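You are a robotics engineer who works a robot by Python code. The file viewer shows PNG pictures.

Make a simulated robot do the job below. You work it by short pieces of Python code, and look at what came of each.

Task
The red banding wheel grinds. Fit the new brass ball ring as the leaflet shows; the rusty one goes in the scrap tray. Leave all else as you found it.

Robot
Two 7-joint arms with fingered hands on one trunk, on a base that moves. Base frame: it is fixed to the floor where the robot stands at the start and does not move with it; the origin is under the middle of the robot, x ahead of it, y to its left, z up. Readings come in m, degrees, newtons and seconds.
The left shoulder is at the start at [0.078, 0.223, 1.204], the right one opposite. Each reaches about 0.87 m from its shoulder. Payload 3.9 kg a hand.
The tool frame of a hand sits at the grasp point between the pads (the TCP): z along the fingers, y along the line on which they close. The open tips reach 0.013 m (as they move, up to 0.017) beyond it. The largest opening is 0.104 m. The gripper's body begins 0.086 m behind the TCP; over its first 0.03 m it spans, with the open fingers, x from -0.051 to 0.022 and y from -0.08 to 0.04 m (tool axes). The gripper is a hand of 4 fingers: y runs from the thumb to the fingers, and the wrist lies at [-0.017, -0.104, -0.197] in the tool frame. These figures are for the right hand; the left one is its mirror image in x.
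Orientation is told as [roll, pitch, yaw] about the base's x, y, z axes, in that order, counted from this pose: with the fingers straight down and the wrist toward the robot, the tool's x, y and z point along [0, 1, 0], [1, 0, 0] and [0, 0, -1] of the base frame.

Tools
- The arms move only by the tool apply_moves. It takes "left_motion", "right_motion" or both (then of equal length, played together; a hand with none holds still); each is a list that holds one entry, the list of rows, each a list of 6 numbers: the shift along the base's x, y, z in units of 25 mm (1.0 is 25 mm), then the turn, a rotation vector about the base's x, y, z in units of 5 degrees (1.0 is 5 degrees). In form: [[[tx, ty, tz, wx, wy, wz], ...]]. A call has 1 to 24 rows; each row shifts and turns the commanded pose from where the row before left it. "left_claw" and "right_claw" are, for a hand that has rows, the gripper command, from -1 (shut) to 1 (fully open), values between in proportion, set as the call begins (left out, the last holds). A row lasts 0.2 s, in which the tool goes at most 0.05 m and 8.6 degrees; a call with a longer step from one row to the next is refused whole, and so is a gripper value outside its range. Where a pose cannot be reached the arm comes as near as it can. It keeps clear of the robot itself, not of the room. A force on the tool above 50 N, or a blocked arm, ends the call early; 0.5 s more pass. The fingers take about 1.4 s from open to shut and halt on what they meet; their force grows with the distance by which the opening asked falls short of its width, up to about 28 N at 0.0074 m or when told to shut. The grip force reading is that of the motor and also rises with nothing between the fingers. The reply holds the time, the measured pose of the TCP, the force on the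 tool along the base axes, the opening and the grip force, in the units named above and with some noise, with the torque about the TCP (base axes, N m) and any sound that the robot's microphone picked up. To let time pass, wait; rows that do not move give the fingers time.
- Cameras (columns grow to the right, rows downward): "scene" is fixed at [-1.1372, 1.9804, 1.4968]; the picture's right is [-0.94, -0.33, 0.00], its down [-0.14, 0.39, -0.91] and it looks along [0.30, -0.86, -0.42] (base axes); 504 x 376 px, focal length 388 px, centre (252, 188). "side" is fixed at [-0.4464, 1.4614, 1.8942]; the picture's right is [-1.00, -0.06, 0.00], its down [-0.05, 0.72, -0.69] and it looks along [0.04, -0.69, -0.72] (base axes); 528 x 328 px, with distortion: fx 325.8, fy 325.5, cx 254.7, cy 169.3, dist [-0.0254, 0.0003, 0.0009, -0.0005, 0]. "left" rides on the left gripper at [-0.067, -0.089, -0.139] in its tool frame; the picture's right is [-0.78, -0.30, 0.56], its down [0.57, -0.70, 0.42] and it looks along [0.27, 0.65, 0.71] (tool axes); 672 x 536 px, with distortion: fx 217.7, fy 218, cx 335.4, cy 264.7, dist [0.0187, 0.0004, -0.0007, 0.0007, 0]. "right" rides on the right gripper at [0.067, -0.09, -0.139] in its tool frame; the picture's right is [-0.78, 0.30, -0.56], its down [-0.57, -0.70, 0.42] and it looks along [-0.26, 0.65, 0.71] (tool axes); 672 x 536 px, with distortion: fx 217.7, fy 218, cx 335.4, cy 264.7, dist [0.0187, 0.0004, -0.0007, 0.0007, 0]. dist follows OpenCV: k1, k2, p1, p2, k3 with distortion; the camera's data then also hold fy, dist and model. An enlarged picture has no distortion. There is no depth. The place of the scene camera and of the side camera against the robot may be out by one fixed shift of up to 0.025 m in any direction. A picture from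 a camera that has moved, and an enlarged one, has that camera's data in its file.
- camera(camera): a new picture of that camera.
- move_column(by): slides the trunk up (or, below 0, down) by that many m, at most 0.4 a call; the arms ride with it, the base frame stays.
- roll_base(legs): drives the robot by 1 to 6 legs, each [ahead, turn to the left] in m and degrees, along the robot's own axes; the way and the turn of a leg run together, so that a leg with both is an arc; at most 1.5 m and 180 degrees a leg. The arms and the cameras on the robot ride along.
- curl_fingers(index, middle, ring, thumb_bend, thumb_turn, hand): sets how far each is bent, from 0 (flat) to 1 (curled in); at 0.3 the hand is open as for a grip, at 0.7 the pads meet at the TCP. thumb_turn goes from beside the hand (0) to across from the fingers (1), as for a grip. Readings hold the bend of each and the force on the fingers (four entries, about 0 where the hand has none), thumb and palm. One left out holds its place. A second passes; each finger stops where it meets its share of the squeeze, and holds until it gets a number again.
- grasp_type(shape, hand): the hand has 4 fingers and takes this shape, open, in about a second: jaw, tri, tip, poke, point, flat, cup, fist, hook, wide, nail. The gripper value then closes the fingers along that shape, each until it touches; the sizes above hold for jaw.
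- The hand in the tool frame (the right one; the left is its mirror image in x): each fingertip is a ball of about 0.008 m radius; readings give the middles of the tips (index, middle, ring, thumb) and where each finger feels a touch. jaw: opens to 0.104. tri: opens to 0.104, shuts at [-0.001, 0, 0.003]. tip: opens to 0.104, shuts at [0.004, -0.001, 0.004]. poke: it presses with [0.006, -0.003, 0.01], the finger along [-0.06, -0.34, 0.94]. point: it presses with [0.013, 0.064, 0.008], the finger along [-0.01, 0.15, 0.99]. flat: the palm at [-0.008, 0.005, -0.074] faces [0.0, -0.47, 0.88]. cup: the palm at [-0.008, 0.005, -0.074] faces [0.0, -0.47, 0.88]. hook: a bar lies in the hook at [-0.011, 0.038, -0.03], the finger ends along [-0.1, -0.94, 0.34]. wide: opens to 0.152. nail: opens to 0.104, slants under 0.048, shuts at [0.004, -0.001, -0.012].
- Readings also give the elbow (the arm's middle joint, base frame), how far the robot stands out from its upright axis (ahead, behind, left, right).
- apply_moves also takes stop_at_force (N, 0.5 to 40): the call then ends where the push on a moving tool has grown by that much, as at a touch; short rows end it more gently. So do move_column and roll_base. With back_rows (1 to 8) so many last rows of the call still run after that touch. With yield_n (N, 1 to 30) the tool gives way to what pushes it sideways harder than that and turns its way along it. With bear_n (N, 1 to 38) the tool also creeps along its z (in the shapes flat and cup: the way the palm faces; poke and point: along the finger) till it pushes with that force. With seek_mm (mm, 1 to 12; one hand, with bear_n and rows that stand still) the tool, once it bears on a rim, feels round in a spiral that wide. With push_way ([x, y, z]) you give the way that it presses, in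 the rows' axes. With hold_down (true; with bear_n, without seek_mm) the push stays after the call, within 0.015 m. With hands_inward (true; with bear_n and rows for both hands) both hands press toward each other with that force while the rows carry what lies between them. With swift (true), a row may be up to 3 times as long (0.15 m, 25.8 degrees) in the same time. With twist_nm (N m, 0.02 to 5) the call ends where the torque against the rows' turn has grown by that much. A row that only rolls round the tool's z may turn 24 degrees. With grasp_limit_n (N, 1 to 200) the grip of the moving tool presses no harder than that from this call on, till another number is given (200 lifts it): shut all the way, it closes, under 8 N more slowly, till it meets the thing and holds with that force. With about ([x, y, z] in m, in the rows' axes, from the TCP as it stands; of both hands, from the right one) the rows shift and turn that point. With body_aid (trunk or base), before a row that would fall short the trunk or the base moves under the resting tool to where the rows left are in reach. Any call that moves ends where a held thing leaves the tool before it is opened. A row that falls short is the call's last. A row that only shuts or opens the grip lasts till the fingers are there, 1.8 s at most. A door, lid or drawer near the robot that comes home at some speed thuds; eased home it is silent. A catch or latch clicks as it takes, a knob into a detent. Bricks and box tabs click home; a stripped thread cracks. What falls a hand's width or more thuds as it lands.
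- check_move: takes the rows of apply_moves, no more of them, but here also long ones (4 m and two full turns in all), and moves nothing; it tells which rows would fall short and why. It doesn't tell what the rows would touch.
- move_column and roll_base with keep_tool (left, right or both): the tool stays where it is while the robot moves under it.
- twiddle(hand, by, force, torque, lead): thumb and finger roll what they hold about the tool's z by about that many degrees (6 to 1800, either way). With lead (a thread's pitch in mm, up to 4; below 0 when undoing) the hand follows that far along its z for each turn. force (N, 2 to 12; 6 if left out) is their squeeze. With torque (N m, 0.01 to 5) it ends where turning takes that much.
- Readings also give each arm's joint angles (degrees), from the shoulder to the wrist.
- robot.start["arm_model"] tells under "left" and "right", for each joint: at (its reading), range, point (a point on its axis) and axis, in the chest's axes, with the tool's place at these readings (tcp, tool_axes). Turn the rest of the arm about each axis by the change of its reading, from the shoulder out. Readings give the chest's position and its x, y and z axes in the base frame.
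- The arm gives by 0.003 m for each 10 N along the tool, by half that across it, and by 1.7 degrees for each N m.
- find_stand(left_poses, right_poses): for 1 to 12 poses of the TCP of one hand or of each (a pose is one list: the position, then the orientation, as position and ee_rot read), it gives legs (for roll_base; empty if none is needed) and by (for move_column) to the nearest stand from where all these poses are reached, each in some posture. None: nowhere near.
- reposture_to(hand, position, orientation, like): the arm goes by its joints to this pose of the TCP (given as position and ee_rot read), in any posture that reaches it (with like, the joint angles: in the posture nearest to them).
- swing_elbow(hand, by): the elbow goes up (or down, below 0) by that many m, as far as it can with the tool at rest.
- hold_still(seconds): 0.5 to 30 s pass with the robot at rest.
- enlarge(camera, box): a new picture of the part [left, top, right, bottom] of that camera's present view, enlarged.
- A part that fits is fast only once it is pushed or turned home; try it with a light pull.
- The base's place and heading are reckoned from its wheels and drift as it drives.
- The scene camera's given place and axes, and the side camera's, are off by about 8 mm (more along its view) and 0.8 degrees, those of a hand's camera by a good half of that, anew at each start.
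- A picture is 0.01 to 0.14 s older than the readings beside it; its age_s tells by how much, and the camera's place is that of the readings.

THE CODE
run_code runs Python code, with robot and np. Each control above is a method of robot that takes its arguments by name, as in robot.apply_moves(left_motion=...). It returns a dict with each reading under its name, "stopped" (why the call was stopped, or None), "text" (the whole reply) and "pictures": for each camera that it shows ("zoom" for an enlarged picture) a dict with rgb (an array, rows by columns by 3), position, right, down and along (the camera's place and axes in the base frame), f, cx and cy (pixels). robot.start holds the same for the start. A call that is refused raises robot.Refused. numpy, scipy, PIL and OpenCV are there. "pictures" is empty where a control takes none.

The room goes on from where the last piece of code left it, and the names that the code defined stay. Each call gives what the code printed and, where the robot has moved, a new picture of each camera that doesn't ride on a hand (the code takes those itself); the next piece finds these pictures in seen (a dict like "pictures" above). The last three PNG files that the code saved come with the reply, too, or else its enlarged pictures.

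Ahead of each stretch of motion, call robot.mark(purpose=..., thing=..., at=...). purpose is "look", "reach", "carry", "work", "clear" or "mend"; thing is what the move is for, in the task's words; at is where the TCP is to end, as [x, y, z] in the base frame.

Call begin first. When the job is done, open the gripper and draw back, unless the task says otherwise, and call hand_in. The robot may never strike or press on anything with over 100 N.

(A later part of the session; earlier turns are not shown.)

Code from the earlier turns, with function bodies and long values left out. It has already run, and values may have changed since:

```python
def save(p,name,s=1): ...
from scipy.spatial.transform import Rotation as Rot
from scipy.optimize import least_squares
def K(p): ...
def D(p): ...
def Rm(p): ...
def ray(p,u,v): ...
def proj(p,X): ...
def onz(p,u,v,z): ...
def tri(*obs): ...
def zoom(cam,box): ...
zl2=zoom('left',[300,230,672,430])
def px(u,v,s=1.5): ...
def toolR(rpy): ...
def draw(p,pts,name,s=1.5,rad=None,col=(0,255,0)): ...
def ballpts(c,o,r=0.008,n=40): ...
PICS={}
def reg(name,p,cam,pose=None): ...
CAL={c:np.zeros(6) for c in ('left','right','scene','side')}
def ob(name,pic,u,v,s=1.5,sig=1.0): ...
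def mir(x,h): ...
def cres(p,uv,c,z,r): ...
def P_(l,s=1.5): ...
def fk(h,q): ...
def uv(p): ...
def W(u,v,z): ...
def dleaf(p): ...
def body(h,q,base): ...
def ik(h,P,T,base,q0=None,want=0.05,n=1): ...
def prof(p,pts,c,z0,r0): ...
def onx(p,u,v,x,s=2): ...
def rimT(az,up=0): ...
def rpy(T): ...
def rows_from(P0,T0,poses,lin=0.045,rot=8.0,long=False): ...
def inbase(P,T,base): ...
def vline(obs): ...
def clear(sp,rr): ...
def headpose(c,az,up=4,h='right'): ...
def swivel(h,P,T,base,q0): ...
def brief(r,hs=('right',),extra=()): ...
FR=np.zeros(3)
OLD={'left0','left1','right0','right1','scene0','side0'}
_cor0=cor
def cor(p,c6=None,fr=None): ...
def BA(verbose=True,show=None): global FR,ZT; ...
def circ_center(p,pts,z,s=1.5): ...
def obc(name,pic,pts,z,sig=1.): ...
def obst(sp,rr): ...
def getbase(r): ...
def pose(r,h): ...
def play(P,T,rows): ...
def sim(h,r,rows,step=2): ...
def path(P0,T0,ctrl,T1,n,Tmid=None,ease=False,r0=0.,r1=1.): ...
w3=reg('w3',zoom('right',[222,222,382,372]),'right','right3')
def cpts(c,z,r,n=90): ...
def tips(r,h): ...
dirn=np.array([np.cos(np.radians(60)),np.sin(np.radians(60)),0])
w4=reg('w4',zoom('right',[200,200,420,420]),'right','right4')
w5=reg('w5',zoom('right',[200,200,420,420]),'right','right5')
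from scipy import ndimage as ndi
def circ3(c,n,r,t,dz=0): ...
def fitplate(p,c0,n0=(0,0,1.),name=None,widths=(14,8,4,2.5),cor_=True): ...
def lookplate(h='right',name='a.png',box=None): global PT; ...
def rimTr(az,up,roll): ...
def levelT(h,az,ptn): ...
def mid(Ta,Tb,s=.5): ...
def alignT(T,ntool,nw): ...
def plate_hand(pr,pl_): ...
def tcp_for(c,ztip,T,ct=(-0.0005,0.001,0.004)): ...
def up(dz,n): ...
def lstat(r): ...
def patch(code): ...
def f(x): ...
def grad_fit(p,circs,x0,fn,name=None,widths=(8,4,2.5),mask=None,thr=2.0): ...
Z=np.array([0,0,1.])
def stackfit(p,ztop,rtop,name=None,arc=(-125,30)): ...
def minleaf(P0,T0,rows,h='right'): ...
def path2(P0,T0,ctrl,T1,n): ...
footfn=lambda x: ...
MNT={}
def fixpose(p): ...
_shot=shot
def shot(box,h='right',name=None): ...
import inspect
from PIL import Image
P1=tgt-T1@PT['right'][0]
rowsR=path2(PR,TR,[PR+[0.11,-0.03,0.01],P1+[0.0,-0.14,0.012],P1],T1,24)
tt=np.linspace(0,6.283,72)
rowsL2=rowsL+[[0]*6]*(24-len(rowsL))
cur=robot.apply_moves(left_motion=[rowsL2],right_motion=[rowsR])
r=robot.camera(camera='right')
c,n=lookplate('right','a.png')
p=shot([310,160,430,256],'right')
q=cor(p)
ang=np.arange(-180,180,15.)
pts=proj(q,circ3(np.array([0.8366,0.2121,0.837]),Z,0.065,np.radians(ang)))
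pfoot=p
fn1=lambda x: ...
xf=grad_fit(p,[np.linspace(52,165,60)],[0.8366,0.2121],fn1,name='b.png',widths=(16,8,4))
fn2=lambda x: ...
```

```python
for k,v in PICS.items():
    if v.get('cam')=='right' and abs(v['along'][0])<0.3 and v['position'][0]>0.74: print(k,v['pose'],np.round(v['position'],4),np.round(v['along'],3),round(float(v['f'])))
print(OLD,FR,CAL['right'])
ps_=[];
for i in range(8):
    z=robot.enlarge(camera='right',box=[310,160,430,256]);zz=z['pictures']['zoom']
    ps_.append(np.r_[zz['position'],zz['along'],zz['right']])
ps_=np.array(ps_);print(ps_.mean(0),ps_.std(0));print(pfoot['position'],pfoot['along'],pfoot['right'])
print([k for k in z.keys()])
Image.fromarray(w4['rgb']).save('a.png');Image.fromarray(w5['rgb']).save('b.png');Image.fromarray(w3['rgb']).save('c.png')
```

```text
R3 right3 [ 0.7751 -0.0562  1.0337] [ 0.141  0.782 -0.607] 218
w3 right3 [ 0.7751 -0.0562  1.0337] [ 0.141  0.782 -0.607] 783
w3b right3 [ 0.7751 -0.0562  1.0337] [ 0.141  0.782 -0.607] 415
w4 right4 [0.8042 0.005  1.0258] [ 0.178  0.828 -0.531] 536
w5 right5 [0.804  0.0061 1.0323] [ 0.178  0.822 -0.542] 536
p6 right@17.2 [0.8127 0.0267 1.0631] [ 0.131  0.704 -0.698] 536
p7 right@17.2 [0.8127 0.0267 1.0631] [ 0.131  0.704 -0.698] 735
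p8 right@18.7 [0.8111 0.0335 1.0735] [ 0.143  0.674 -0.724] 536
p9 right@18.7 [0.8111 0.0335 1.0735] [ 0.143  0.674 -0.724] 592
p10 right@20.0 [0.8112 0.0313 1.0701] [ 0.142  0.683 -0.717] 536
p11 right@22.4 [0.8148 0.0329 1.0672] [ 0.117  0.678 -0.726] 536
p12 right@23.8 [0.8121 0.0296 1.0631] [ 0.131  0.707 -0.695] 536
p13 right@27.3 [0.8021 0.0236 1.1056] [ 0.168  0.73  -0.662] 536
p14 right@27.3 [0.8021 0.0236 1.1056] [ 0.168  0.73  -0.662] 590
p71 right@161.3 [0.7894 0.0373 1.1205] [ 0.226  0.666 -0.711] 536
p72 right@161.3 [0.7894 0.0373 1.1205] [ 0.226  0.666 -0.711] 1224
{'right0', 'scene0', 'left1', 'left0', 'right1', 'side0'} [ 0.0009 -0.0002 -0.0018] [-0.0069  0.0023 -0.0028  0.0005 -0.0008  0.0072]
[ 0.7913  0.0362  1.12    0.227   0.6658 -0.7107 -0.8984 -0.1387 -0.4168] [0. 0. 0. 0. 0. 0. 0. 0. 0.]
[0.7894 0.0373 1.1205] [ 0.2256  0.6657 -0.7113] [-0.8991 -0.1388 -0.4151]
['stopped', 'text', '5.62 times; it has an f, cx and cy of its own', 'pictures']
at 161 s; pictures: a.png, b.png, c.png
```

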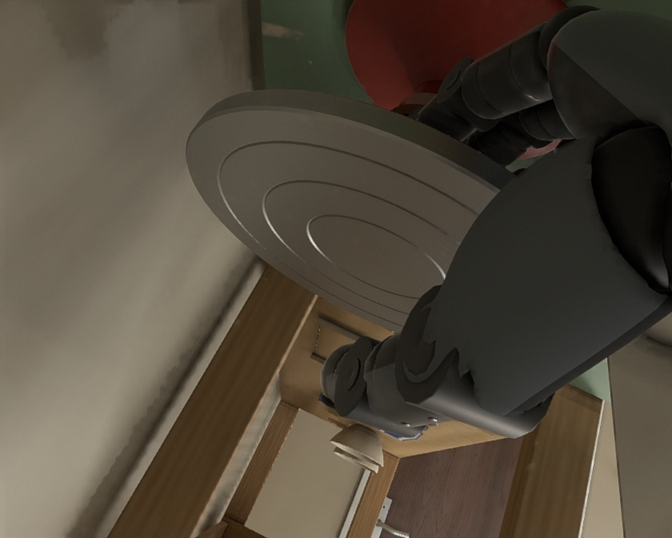

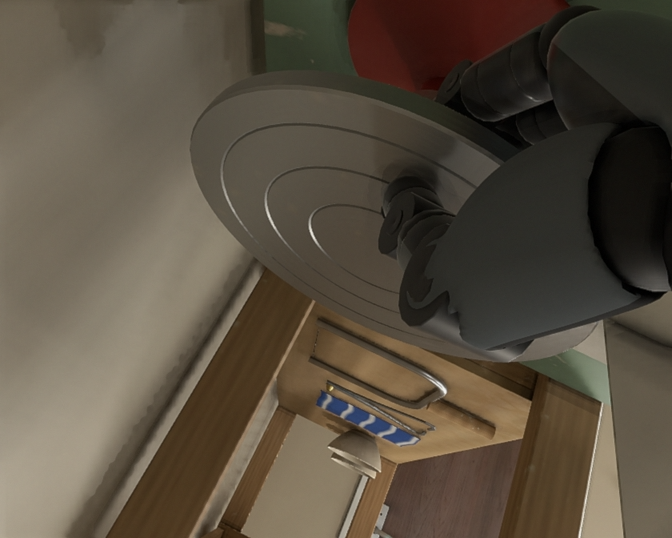

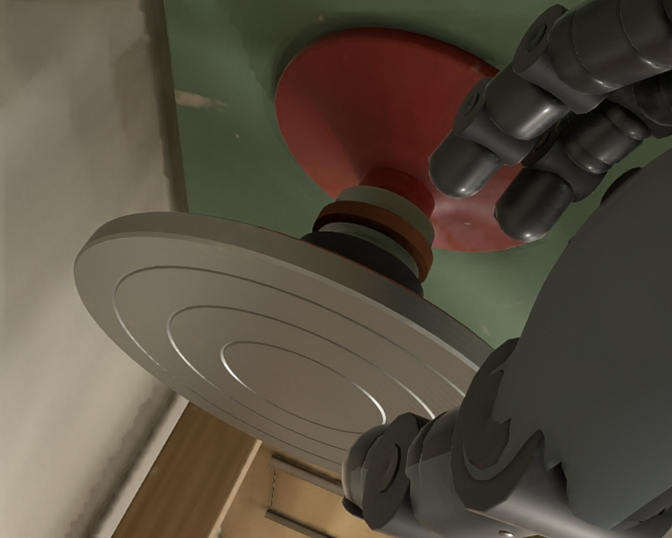

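```python
def footsil(p,x0=(0.8360,0.2110),name=None,z0=0.8315,r=0.065):
    # silhouette of red foot against green shelf, by colour
    q=cor(p);rgb=ndi.gaussian_filter(p['rgb'].astype(float),(0.8,0.8,0))
    red=(rgb[...,0]-rgb[...,1])/(rgb.sum(2)+10)
    grn=(rgb[...,1]-rgb[...,0])/(rgb.sum(2)+10)
    t=np.radians(np.arange(0,360,2.));x=np.array(x0,float)
    def model(x,dt=0):
        a=[proj(q,circ3(np.array([x[0],x[1],z]),Z,r,t+dt)) for z in (z0,z0+0.005)]
        cen=proj(q,np.array([[x[0],x[1],z0]]))[0]
        d=proj(q,circ3(np.array([x[0],x[1],z0]),Z,r,t+0.01))-proj(q,circ3(np.array([x[0],x[1],z0]),Z,r,t))
        nn=np.c_[-d[:,1],d[:,0]];nn/=np.linalg.norm(nn,axis=1)[:,None];nn*=np.sign(((a[0]-cen)*nn).sum(1))[:,None]
        k=((a[1]-a[0])*nn).sum(1)>0
        return np.where(k[:,None],a[1],a[0]),nn
    sc=p['f']/1224
    for w in (24*sc,10*sc):
        m,nn=model(x);s_=np.arange(-w,w+.01,.25);pts=m[:,None]+s_[None,:,None]*nn[:,None]
        v=ndi.map_coordinates(red,[pts[...,1],pts[...,0]],order=1,cval=np.nan)
        ok=(v[:,0]>0.15)&(v[:,-1]<-0.015)&~np.isnan(v).any(1)
        k=(np.nan_to_num(v)<0.07).argmax(1);tg=pts[np.arange(len(k)),k]
        s=least_squares(lambda x:((model(x)[0]-tg)*nn).sum(1)[ok],x,loss='cauchy',f_scale=1,x_scale=.001);x=s.x
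    print(' foot',np.round(x,4),'n',ok.sum(),'ang',np.degrees(t[ok]).min(),np.degrees(t[ok]).max(),'mad',np.median(np.abs(s.fun)).round(2))
    return x
print('now');footsil(pfoot)
for k in ['w3','w3b','w4','w5','p6','p7','p8','p9','p10','p11','p12','p13','p14']:
    print(k,PICS[k]['pose'])
    try: footsil(PICS[k])
    except Exception as e: print(' ',e)
for k in ['w3','w3b','w4','w5','p6','p8','p10','p11','p12']:
    print(k,end=' ')
    try:
        c_,n_=fitplate(PICS[k],np.array([0.8366,0.2121,0.944+(0.01 if k in('p8','p10') else 0)]));print('    hub',np.round(c_-0.036*n_,4))
    except Exception as e: print(e)
for k in ['pg','pst','pst2','ps2','ps3','RING_PIC']:
    print(k)
    try: footsil(globals()[k])
    except Exception as e: print(' ',e)
```

```text
now
 foot [0.835  0.2095] n 54 ang 56.0 194.0 mad 0.32
w3 right3
 foot [0.8364 0.2098] n 95 ang 66.0 320.0 mad 0.76
w3b right3
 foot [0.8369 0.2099] n 84 ang 66.0 232.00000000000003 mad 0.36
w4 right4
 foot [0.8365 0.2094] n 34 ang 58.00000000000001 314.0 mad 0.21
w5 right5
 foot [0.8369 0.2099] n 23 ang 56.0 204.0 mad 0.22
p6 right@17.2
 foot [0.8364 0.2084] n 20 ang 59.99999999999999 172.0 mad 0.15
p7 right@17.2
 foot [0.8362 0.2086] n 38 ang 59.99999999999999 172.0 mad 0.18
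p8 right@18.7
 foot [0.8365 0.208 ] n 19 ang 62.0 168.0 mad 0.22
p9 right@18.7
 foot [0.8364 0.2079] n 51 ang 62.0 168.0 mad 0.14
p10 right@20.0
 foot [0.8364 0.2088] n 22 ang 62.0 178.0 mad 0.23
p11 right@22.4
 foot [0.8376 0.2086] n 24 ang 58.00000000000001 174.0 mad 0.19
p12 right@23.8
 foot [0.8376 0.2101] n 22 ang 56.0 176.0 mad 0.14
p13 right@27.3
 foot [0.8356 0.2103] n 21 ang 40.0 210.00000000000003 mad 0.19
p14 right@27.3
 foot [0.8356 0.21  ] n 81 ang 40.0 210.00000000000003 mad 0.16
w3 plate [0.837  0.2125 0.9432] tilt x,y deg [-0.147  -0.2734] n 251 mad 0.23
    hub [0.8371 0.2127 0.9072]
w3b numpy/_core/fromnumeric.py:3860: RuntimeWarning: Mean of empty slice.
  return _methods._mean(a, axis=axis, dtype=dtype,
numpy/_core/_methods.py:144: RuntimeWarning: invalid value encountered in scalar divide
  ret = ret.dtype.type(ret / rcount)
plate [0.8366 0.2121 0.944 ] tilt x,y deg [0. 0.] n 0 mad nan
    hub [0.8366 0.2121 0.908 ]
w4 plate [0.837  0.2117 0.9422] tilt x,y deg [-0.2029 -0.2325] n 225 mad 0.23
    hub [0.8371 0.2118 0.9062]
w5 plate [0.8366 0.2093 0.9444] tilt x,y deg [-0.2621 -3.5438] n 200 mad 0.24
    hub [0.8368 0.2115 0.9084]
p6 plate [0.837  0.2082 0.944 ] tilt x,y deg [ 1.4858 -2.7003] n 229 mad 0.25
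    hub [0.836  0.2099 0.9081]
p8 plate [0.8345 0.2018 0.9644] tilt x,y deg [2.9256 6.4479] n 99 mad 0.55
    hub [0.8327 0.1977 0.9287]
p10 plate [0.8389 0.2164 0.9467] tilt x,y deg [ 2.0303 -4.9032] n 88 mad 0.61
    hub [0.8376 0.2195 0.9108]
p11 plate [0.8376 0.2102 0.9433] tilt x,y deg [0.3984 0.6499] n 244 mad 0.24
    hub [0.8373 0.2098 0.9073]
p12 plate [0.8389 0.2122 0.9431] tilt x,y deg [2.6096 0.6936] n 239 mad 0.24
    hub [0.8372 0.2118 0.9072]
pg
 foot [0.8371 0.2114] n 106 ang 0.0 358.0 mad 0.48
pst
 foot [0.837  0.2129] n 121 ang 0.0 358.0 mad 0.75
pst2
 foot [0.8363 0.2127] n 121 ang 0.0 358.0 mad 0.65
ps2
 foot [0.8356 0.2131] n 147 ang 0.0 358.0 mad 0.8
ps3
 foot [0.8357 0.2128] n 73 ang 0.0 358.0 mad 0.33
RING_PIC
 foot [0.8362 0.2145] n 105 ang 0.0 358.0 mad 0.68
at 161 s; pictures: none, as the robot has not moved
```

```python
OFFS=np.array([-0.0003,0.0015])
def hubmove(c,n,foot,dz,nrows,zero=2):
    P,T=pose(cur,'right');hub=c-0.036*n
    nt=np.array([-0.002,-0.003,1.]);nt/=np.linalg.norm(nt)
    ax=np.cross(n,nt);Rr=Rot.from_rotvec(ax).as_matrix()
    hub1=np.r_[foot+OFFS,hub[2]+dz]
    P1=hub1+Rr@(P-hub)
    print('hub',hub.round(4),'->',hub1.round(4),'turn',np.degrees(ax).round(2))
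    return path2(P,T,[P1],Rr@T,nrows)+[[0]*6]*zero,P1
rows,P2=hubmove(c,n,np.array([0.8350,0.2095]),-0.023,6)
robot.mark(purpose='carry',thing='head of the red banding wheel',at=[float(v) for v in P2])
cur=robot.apply_moves(right_motion=[rows],stop_at_force=4)
brief(cur,['right'])
c,n=lookplate('right','a.png');pf_=shot([310,160,430,256],'right');ft=footsil(pf_)
print('hub',(c-0.036*n).round(4),'target',(ft+OFFS).round(4))
```

```text
hub [0.8341 0.2131 0.9581] -> [0.8347 0.211  0.9351] turn [-0.06 -0.78 -0.  ]
t 163.1 stopped: None
  right position [0.8163, 0.178, 0.9913]
  right ee_rot [82.2, 78.3, -37.8]
  right force [-0.7, -0.1, -6.1]
  right ft_torque [-0.21, 0.14, -0.01]
  right grip_width 0.0131
  right bend [0.48, 0.52, 0.52, 0.77, 0.98]
  right finger forces [19.6, 9.4, 0.0, 0.0, 22.5, 0.0]
  right fingertips [[0.0107, 0.0347, 0.0052], [-0.011, 0.0305, 0.0052], [-0.0319, 0.0308, 0.0], [0.0104, 0.0162, -0.0155]]
  right joint angles [-0.7, 11.1, 0.9, 105.9, 24.4, -54.2, 149.6]
  right elbow [0.3759, -0.1257, 1.0513]
  base [0.1336, 0.0459, 35.8] [0.1367, 0.0429, 1.3331]
  + left_mean force [-0.09, 0.27, 0.07]
  + right_mean force [0.08, -0.07, -5.92]
  + right_touch [[0.0104, 0.0309, 0.0053], [-0.0106, 0.0259, 0.0052], None, [0.0084, 0.0219, -0.0163]]
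  + right joints allow a turn about the tool's z of [70.0, -50.0]
plate [0.8357 0.2114 0.9705] tilt x,y deg [-0.3139 -0.1866] n 234 mad 0.22
in tool [-0.004   0.0193  0.0391] [ 0.1978 -0.9797 -0.0331] pitch -1.6
 foot [0.8355 0.2084] n 45 ang 66.0 182.0 mad 0.29
hub [0.8359 0.2115 0.9345] target [0.8352 0.2099]
at 163 s; pictures: scene, side, a.png
```

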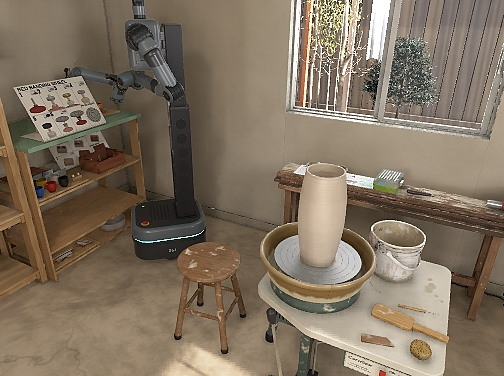

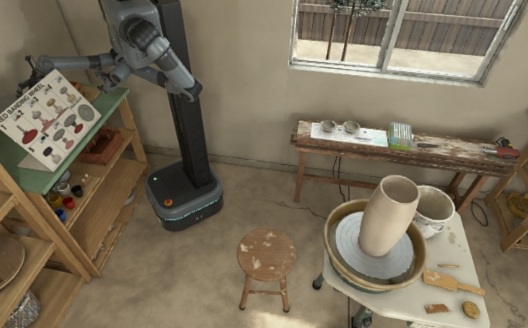

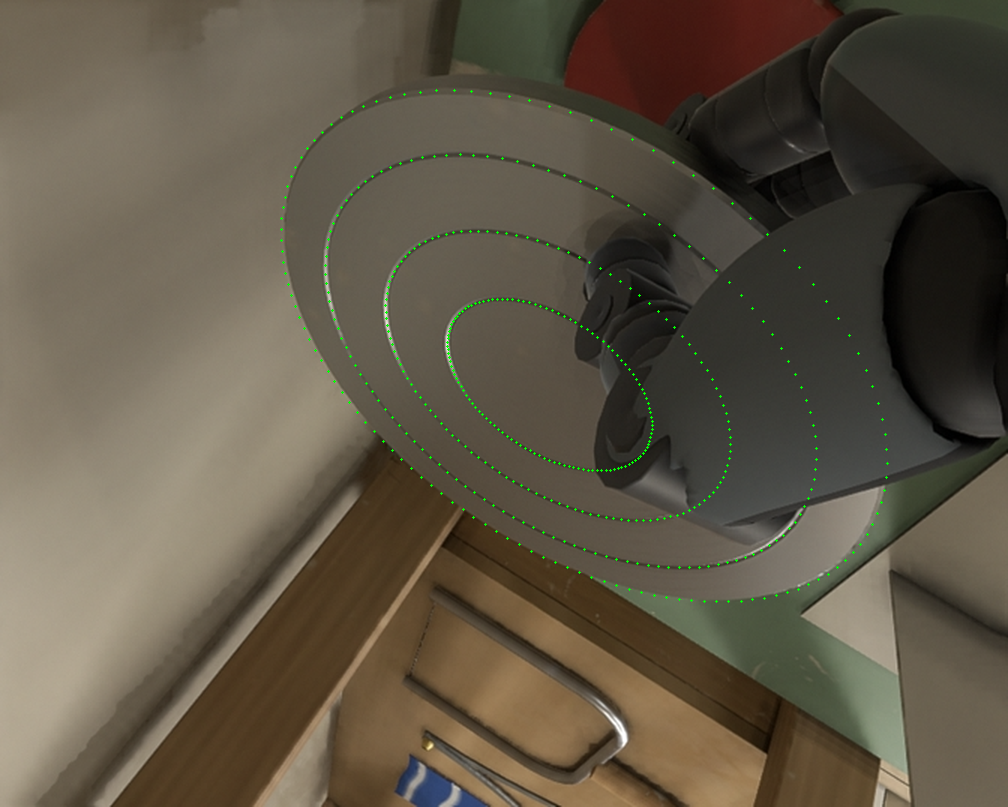

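```python
P,T=pose(cur,'right')
d=np.array([-0.0005,-0.0011,0])
rows=[[float(d[0]/2/.025),float(d[1]/2/.025),-0.001/.025,0,0,0]]*2+up(-0.009,6)+up(-0.02,8)
robot.mark(purpose='carry',thing='head of the red banding wheel',at=[float(v) for v in P+d+[0,0,-0.027]])
cur=robot.apply_moves(right_motion=[rows],stop_at_force=4.5)
brief(cur,['right'])
c,n=lookplate('right','a.png');pf_=shot([310,160,430,256],'right');ft=footsil(pf_)
print('hub',(c-0.036*n).round(4),'target',(ft+OFFS).round(4))
```

```text
t 166.7 stopped: None
  right position [0.8171, 0.1769, 0.9622]
  right ee_rot [83.0, 78.1, -37.0]
  right force [-0.6, -0.9, -3.0]
  right ft_torque [-0.21, 0.05, 0.0]
  right grip_width 0.0131
  right bend [0.48, 0.52, 0.52, 0.77, 0.98]
  right finger forces [19.5, 8.7, 0.0, 0.0, 24.3, 0.0]
  right fingertips [[0.0107, 0.0347, 0.0052], [-0.011, 0.0305, 0.0052], [-0.0319, 0.0308, 0.0], [0.0115, 0.0159, -0.0167]]
  right joint angles [-1.2, 10.3, 0.7, 101.8, 25.1, -49.8, 147.0]
  right elbow [0.3731, -0.125, 1.0506]
  base [0.1335, 0.0459, 35.7] [0.1362, 0.0427, 1.3332]
  + right_touch [[0.0109, 0.0295, 0.0053], [-0.0103, 0.0258, 0.0048], None, [0.0093, 0.0226, -0.0149]]
  + right joints allow a turn about the tool's z of [80.0, -40.0]
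plate [0.8367 0.2101 0.9419] tilt x,y deg [-0.5279 -0.4605] n 235 mad 0.24
in tool [-0.0037  0.019   0.039 ] [ 0.2007 -0.979  -0.0367] pitch -1.4
 foot [0.8364 0.2084] n 27 ang 72.0 166.0 mad 0.26
hub [0.837  0.2104 0.9059] target [0.8361 0.2099]
at 167 s; pictures: scene, side, a.png
```

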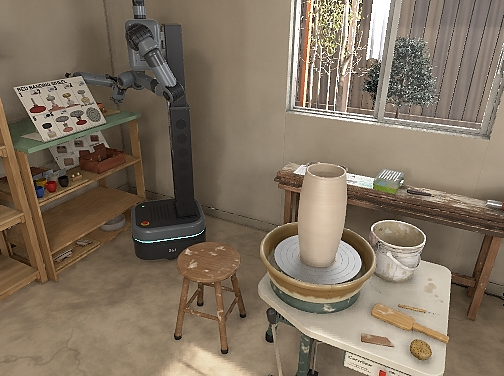

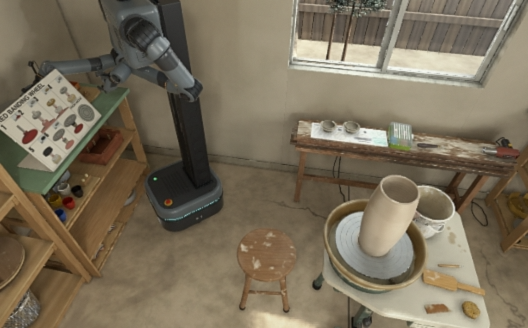

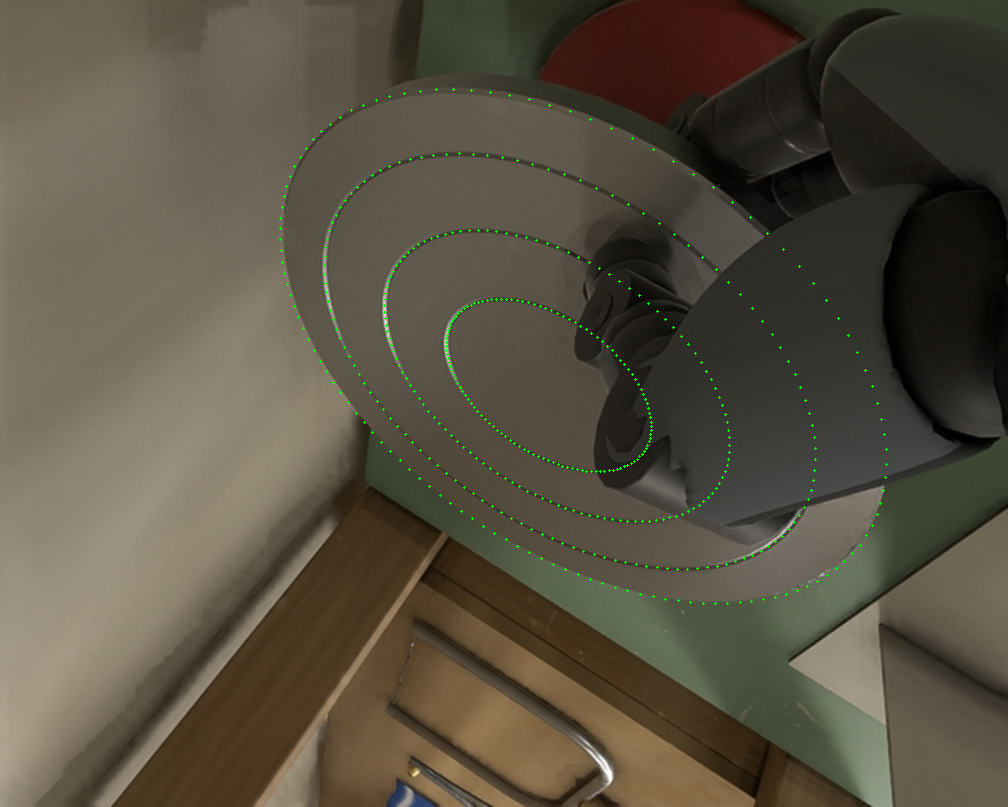

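```python
P,T=pose(cur,'right')
Pe=P-0.20*dirn+[0,0,0.02]
Te=rimT(64,0)
rows_out=[[0]*6]*3+path2(P,T,[P-0.08*dirn,P-0.14*dirn,Pe],T,14)
sim('right',cur,rows_out,2)
print(robot.check_move(right_motion=[rows_out])['text'])
```

```text
leaf back right table wheel tray | arm-leaf
1 [0.817 0.177 0.962] [ 0.045  0.102  0.448  0.057 -0.012  0.122] 0.054 [ -1.  10.   1. 101.  25. -50. 147.] [ 0.37 -0.13  1.05] 0.0
3 [0.815 0.174 0.962] [ 0.046  0.103  0.445  0.057 -0.012  0.12 ] 0.056 [ -2.  10.   1. 102.  25. -50. 147.] [ 0.37 -0.13  1.05] 0.0
5 [0.803 0.153 0.962] [ 0.053  0.112  0.423  0.057 -0.009  0.104] 0.071 [ -6.  11.   1. 106.  27. -50. 146.] [ 0.36 -0.14  1.05] 0.0
7 [0.784 0.12  0.963] [0.073 0.127 0.388 0.057 0.01  0.077] 0.09 [-12.  12.   3. 111.  30. -50. 144.] [ 0.33 -0.17  1.05] 0.0
9 [0.763 0.084 0.965] [0.099 0.143 0.349 0.059 0.052 0.057] 0.12 [-18.  14.   5. 117.  35. -50. 141.] [ 0.31 -0.19  1.06] 0.0
11 [0.744 0.05  0.969] [0.117 0.158 0.312 0.064 0.092 0.034] 0.151 [-25.  15.   7. 122.  39. -50. 139.] [ 0.28 -0.22  1.07] 0.0
13 [0.728 0.022 0.976] [0.13  0.17  0.283 0.07  0.123 0.029] 0.178 [-30.  16.  10. 125.  44. -50. 137.] [ 0.26 -0.24  1.08] 0.0
15 [0.718 0.006 0.981] [0.129 0.177 0.266 0.076 0.142 0.035] 0.195 [-33.  17.  11. 128.  47. -50. 135.] [ 0.25 -0.25  1.09] 0.0
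16 [0.717 0.004 0.982] [0.13  0.178 0.263 0.077 0.145 0.036] 0.197 [-33.  17.  12. 128.  47. -50. 135.] [ 0.25 -0.25  1.09] 0.0
every row is in reach
right fingertips at the last pose, as now bent (base frame): [[0.732, -0.001, 0.948], [0.714, 0.009, 0.948], [0.693, 0.015, 0.944], [0.719, -0.018, 0.968]]
at 167 s; pictures: scene, side
```

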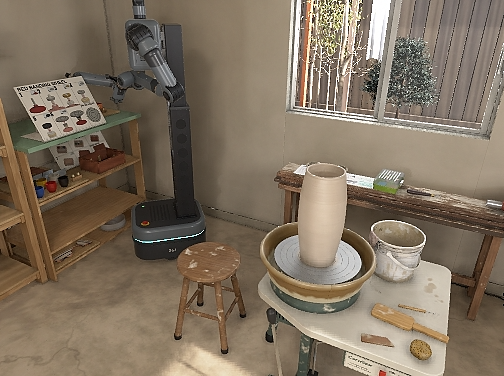

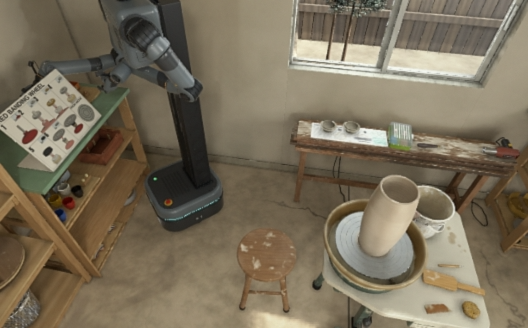

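```python
Pe=P-0.20*dirn+[0,0,0.03]
robot.mark(purpose='clear',thing='head of the red banding wheel',at=[float(v) for v in Pe])
cur=robot.apply_moves(right_motion=[[[0]*6]*2],right_claw=0.35)
brief(cur,['right'])
ff=cur['right_finger forces']
if max(ff)<1.0 and cur['stopped'] is None:
    P,T=pose(cur,'right')
    rows_out=path2(P,T,[P-0.08*dirn,P-0.14*dirn,Pe],T,14)
    cur=robot.apply_moves(right_motion=[rows_out])
    brief(cur,['right'])
r=robot.camera(camera='right');p=r['pictures']['right'];Image.fromarray(p['rgb']).resize((1008,804)).save('v_right.png')
```

```text
t 169.2 stopped: None
  right position [0.8152, 0.1758, 0.9611]
  right ee_rot [84.5, 78.2, -35.7]
  right force [-0.6, -0.6, -0.4]
  right ft_torque [-0.01, 0.0, -0.03]
  right grip_width 0.0724
  right bend [0.43, 0.43, 0.43, 0.42, 0.99]
  right finger forces [0.0, 0.0, 0.1, 0.0, 0.0, 0.0]
  right fingertips [[0.0114, 0.0435, 0.0039], [-0.0105, 0.0423, 0.0041], [-0.0337, 0.0425, 0.0007], [-0.0002, -0.0443, 0.0032]]
  right joint angles [-1.3, 10.3, 0.8, 101.4, 25.5, -49.2, 146.6]
  right elbow [0.3715, -0.1279, 1.048]
  base [0.1335, 0.0459, 35.8] [0.135, 0.0417, 1.3331]
  + left_mean force [0.05, -0.03, 0.04]
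  + right_mean force [-0.1, -0.26, -0.41]
  + right joints allow a turn about the tool's z of [80.0, -40.0]
t 172.3 stopped: None
  right position [0.7174, 0.0056, 0.9918]
  right ee_rot [84.6, 78.3, -35.6]
  right force [1.1, -0.6, -0.3]
  right ft_torque [-0.01, 0.01, -0.01]
  right grip_width 0.0723
  right bend [0.43, 0.43, 0.43, 0.42, 0.99]
  right finger forces [0.0, 0.0, 0.0, 0.0, 0.1, 0.1]
  right fingertips [[0.0114, 0.0435, 0.0039], [-0.0105, 0.0423, 0.0041], [-0.0337, 0.0425, 0.0007], [-0.0002, -0.0443, 0.0032]]
  right joint angles [-33.6, 17.8, 12.2, 129.2, 47.3, -50.3, 136.5]
  right elbow [0.2516, -0.2495, 1.0972]
  base [0.1336, 0.0459, 35.8] [0.1348, 0.0417, 1.333]
  + right joints allow a turn about the tool's z of [120.0, -360.0]
at 172 s; pictures: scene, side, v_right.png
```

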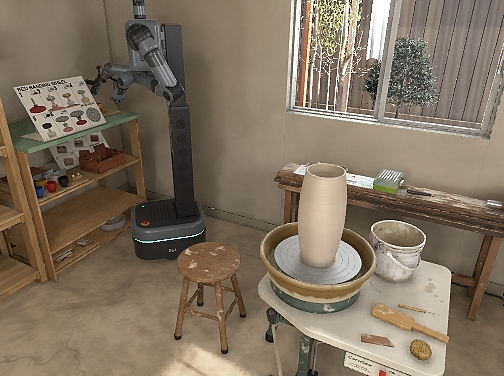

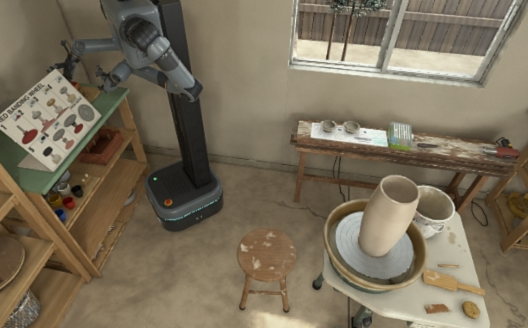

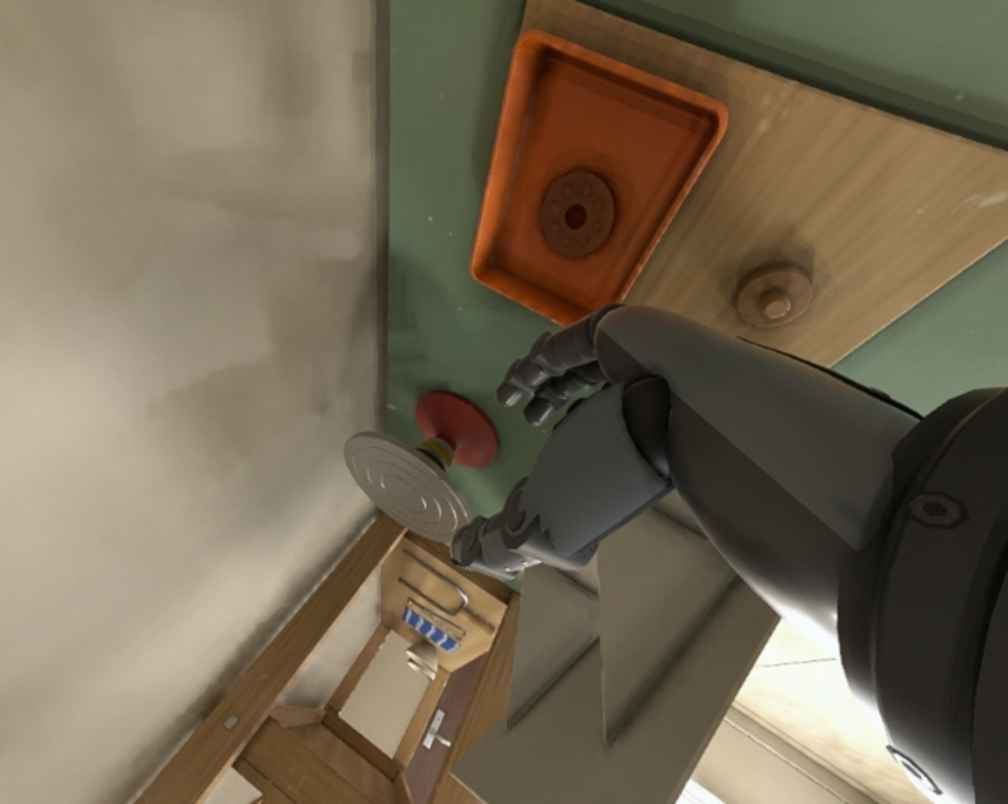

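```python
p=shot([220,250,350,370],'right')
c,n=fitplate(p,np.array([0.8366,0.2121,0.943]),name='a.png')
footsil(p)
Image.fromarray(p['rgb']).rotate(140,resample=Image.BICUBIC,expand=True).resize((1100,1060)).save('b.png')
r=robot.camera(camera='left');pl_=r['pictures']['left'];Image.fromarray(pl_['rgb']).resize((1008,804)).rotate(-90,expand=True).save('c.png')
```

```text
plate [0.837  0.2126 0.942 ] tilt x,y deg [-0.1885 -0.23  ] n 339 mad 0.24
 foot [0.8355 0.2077] n 152 ang 0.0 358.0 mad 0.65
at 172 s; pictures: a.png, b.png, c.png
```

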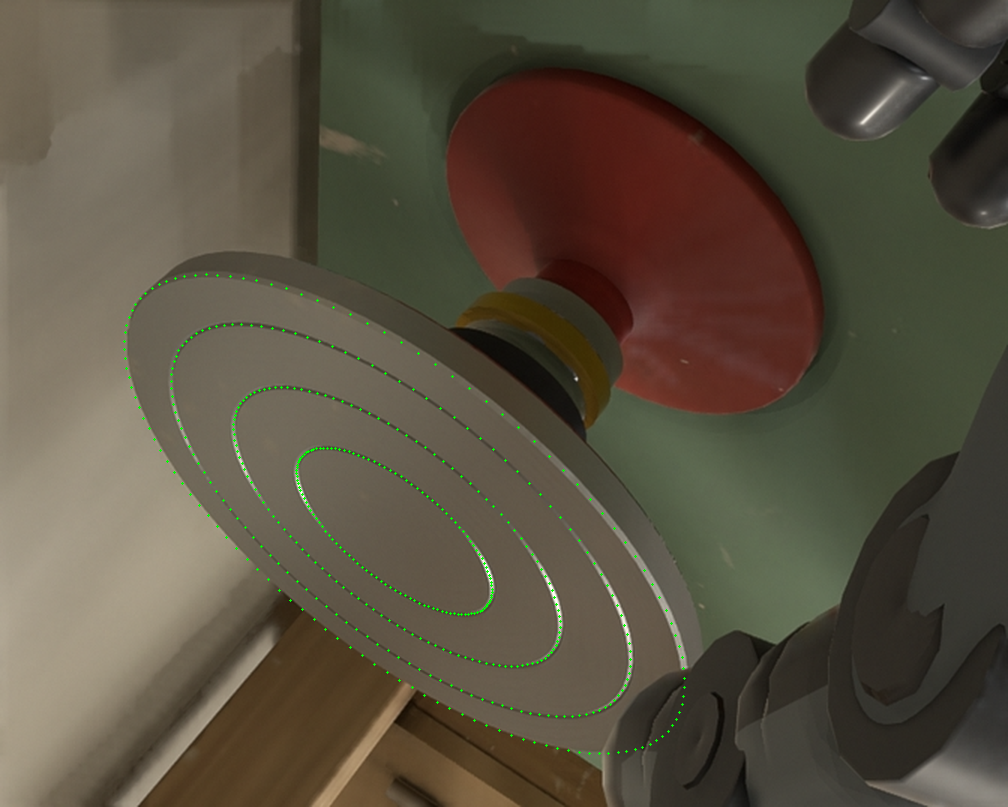

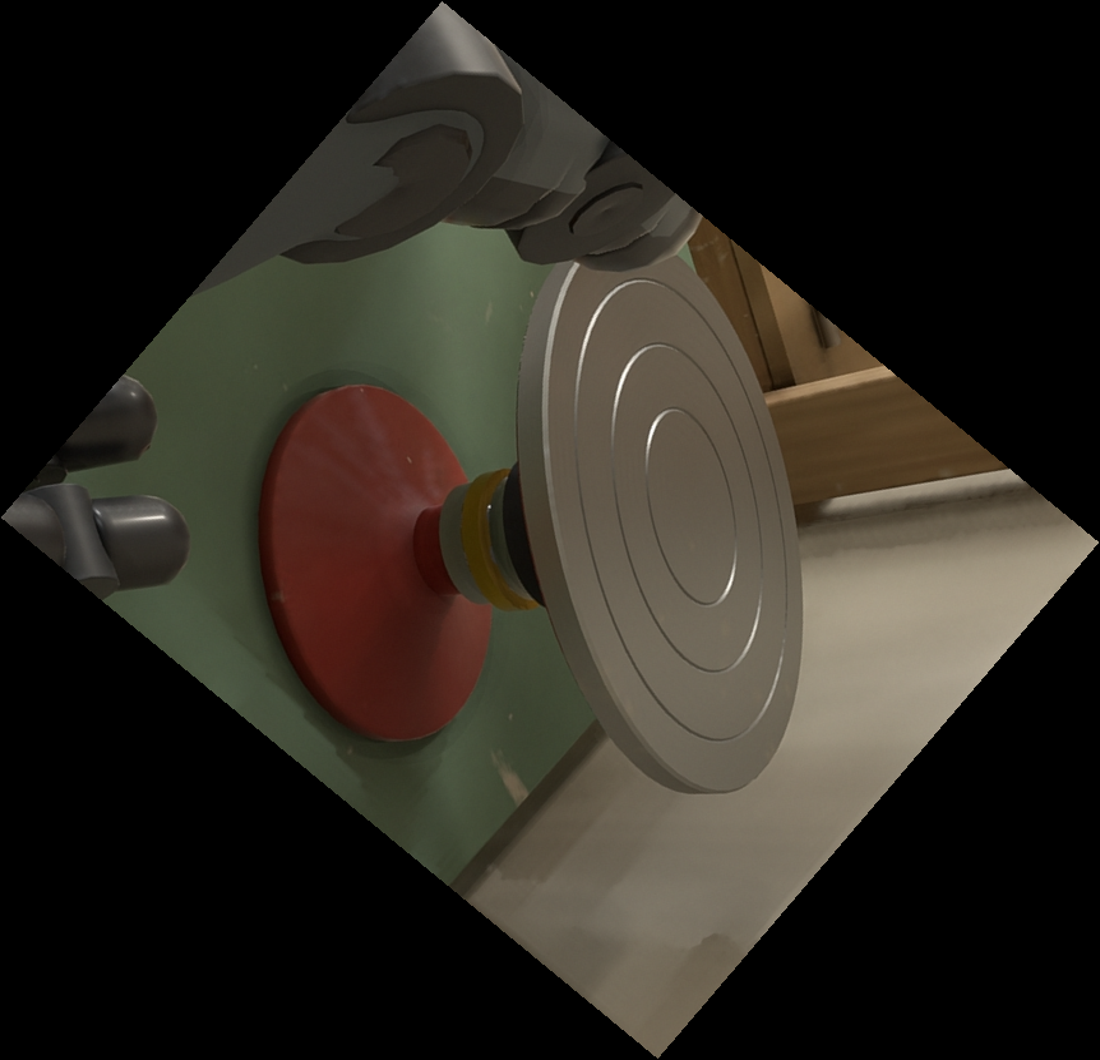

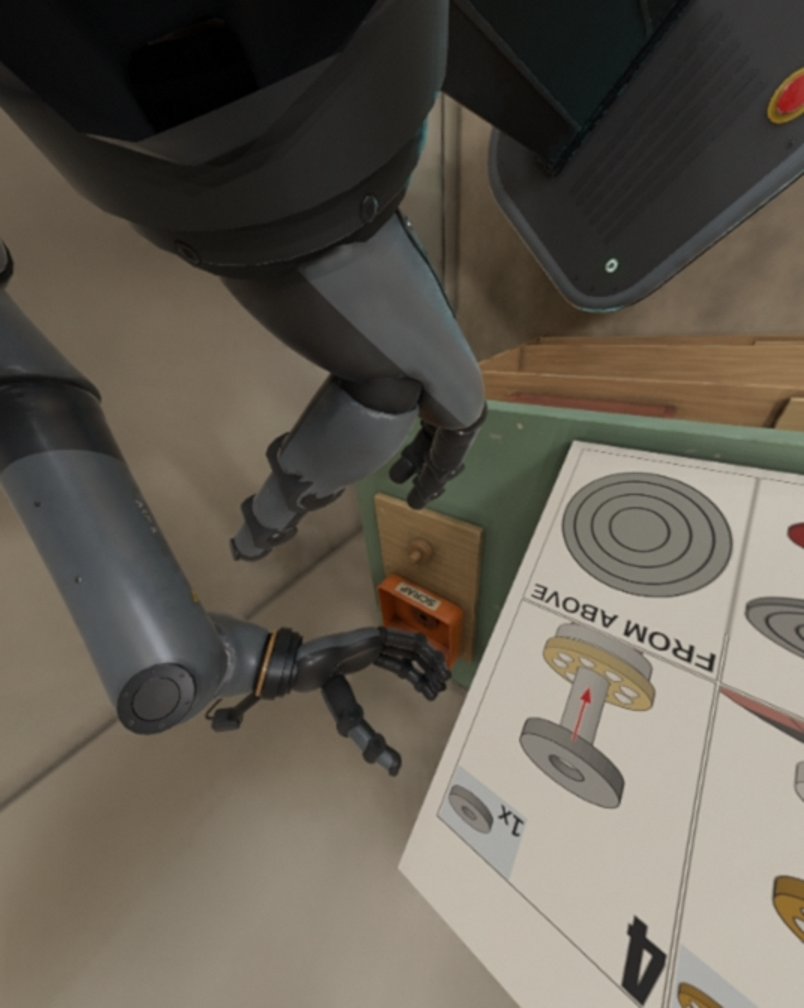

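```python
z=robot.enlarge(camera='side',box=[0,60,130,180])['pictures']['zoom'];Image.fromarray(z['rgb']).resize((1056,656)).save('a.png')
p=shot([300,10,570,250],'right');Image.fromarray(p['rgb']).save('b.png')
Image.fromarray(zl2['rgb']).resize((1008,807)).save('c.png')
```

```text
at 172 s; pictures: a.png, b.png, c.png
```

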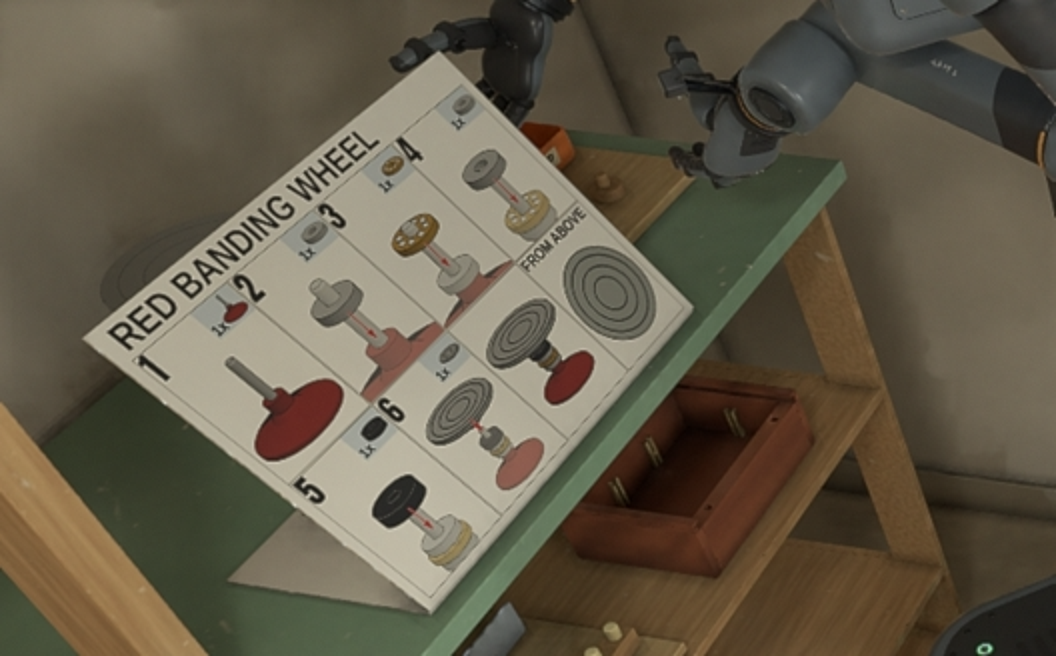

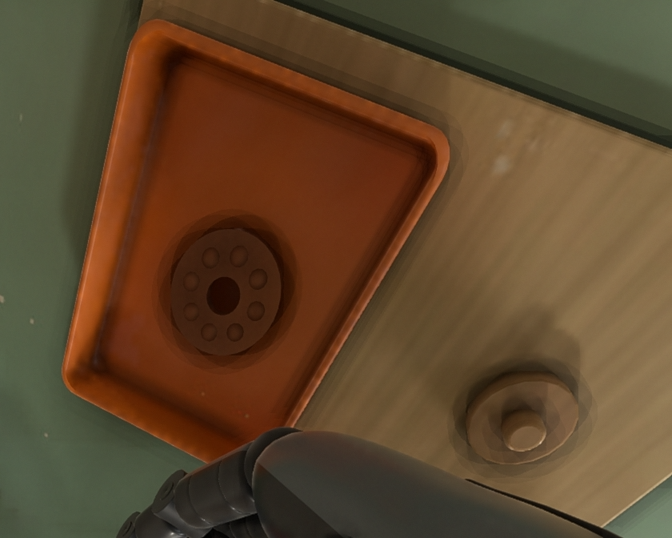

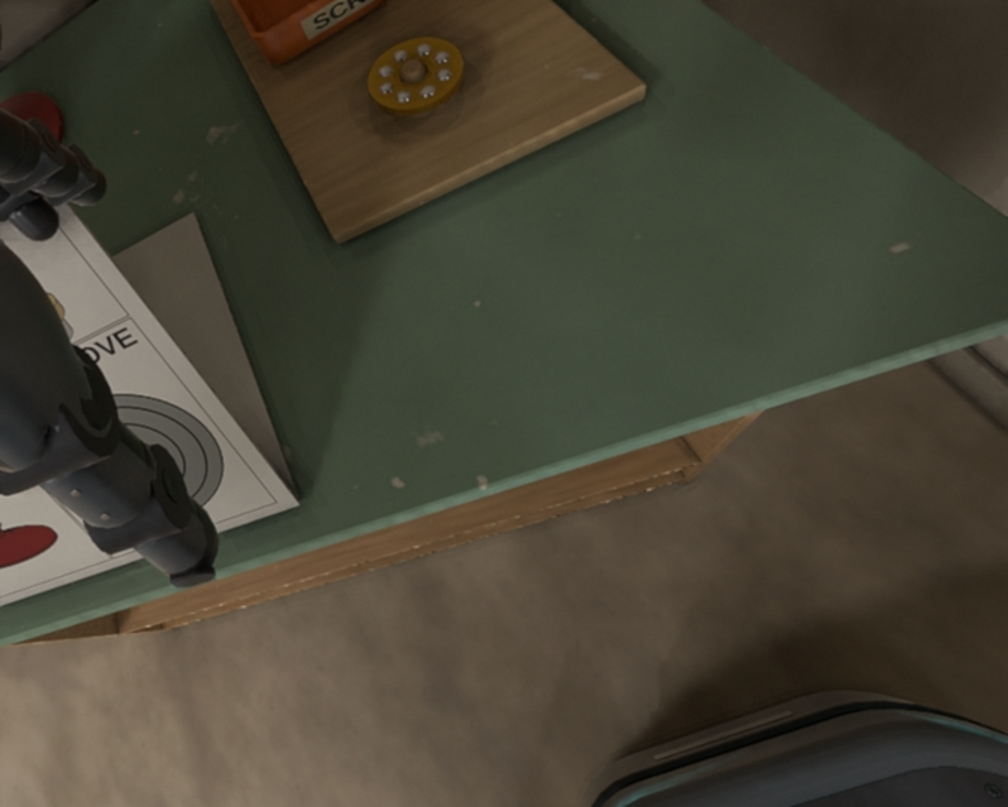

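Request:
hand_in()

```text
Handed in.
```

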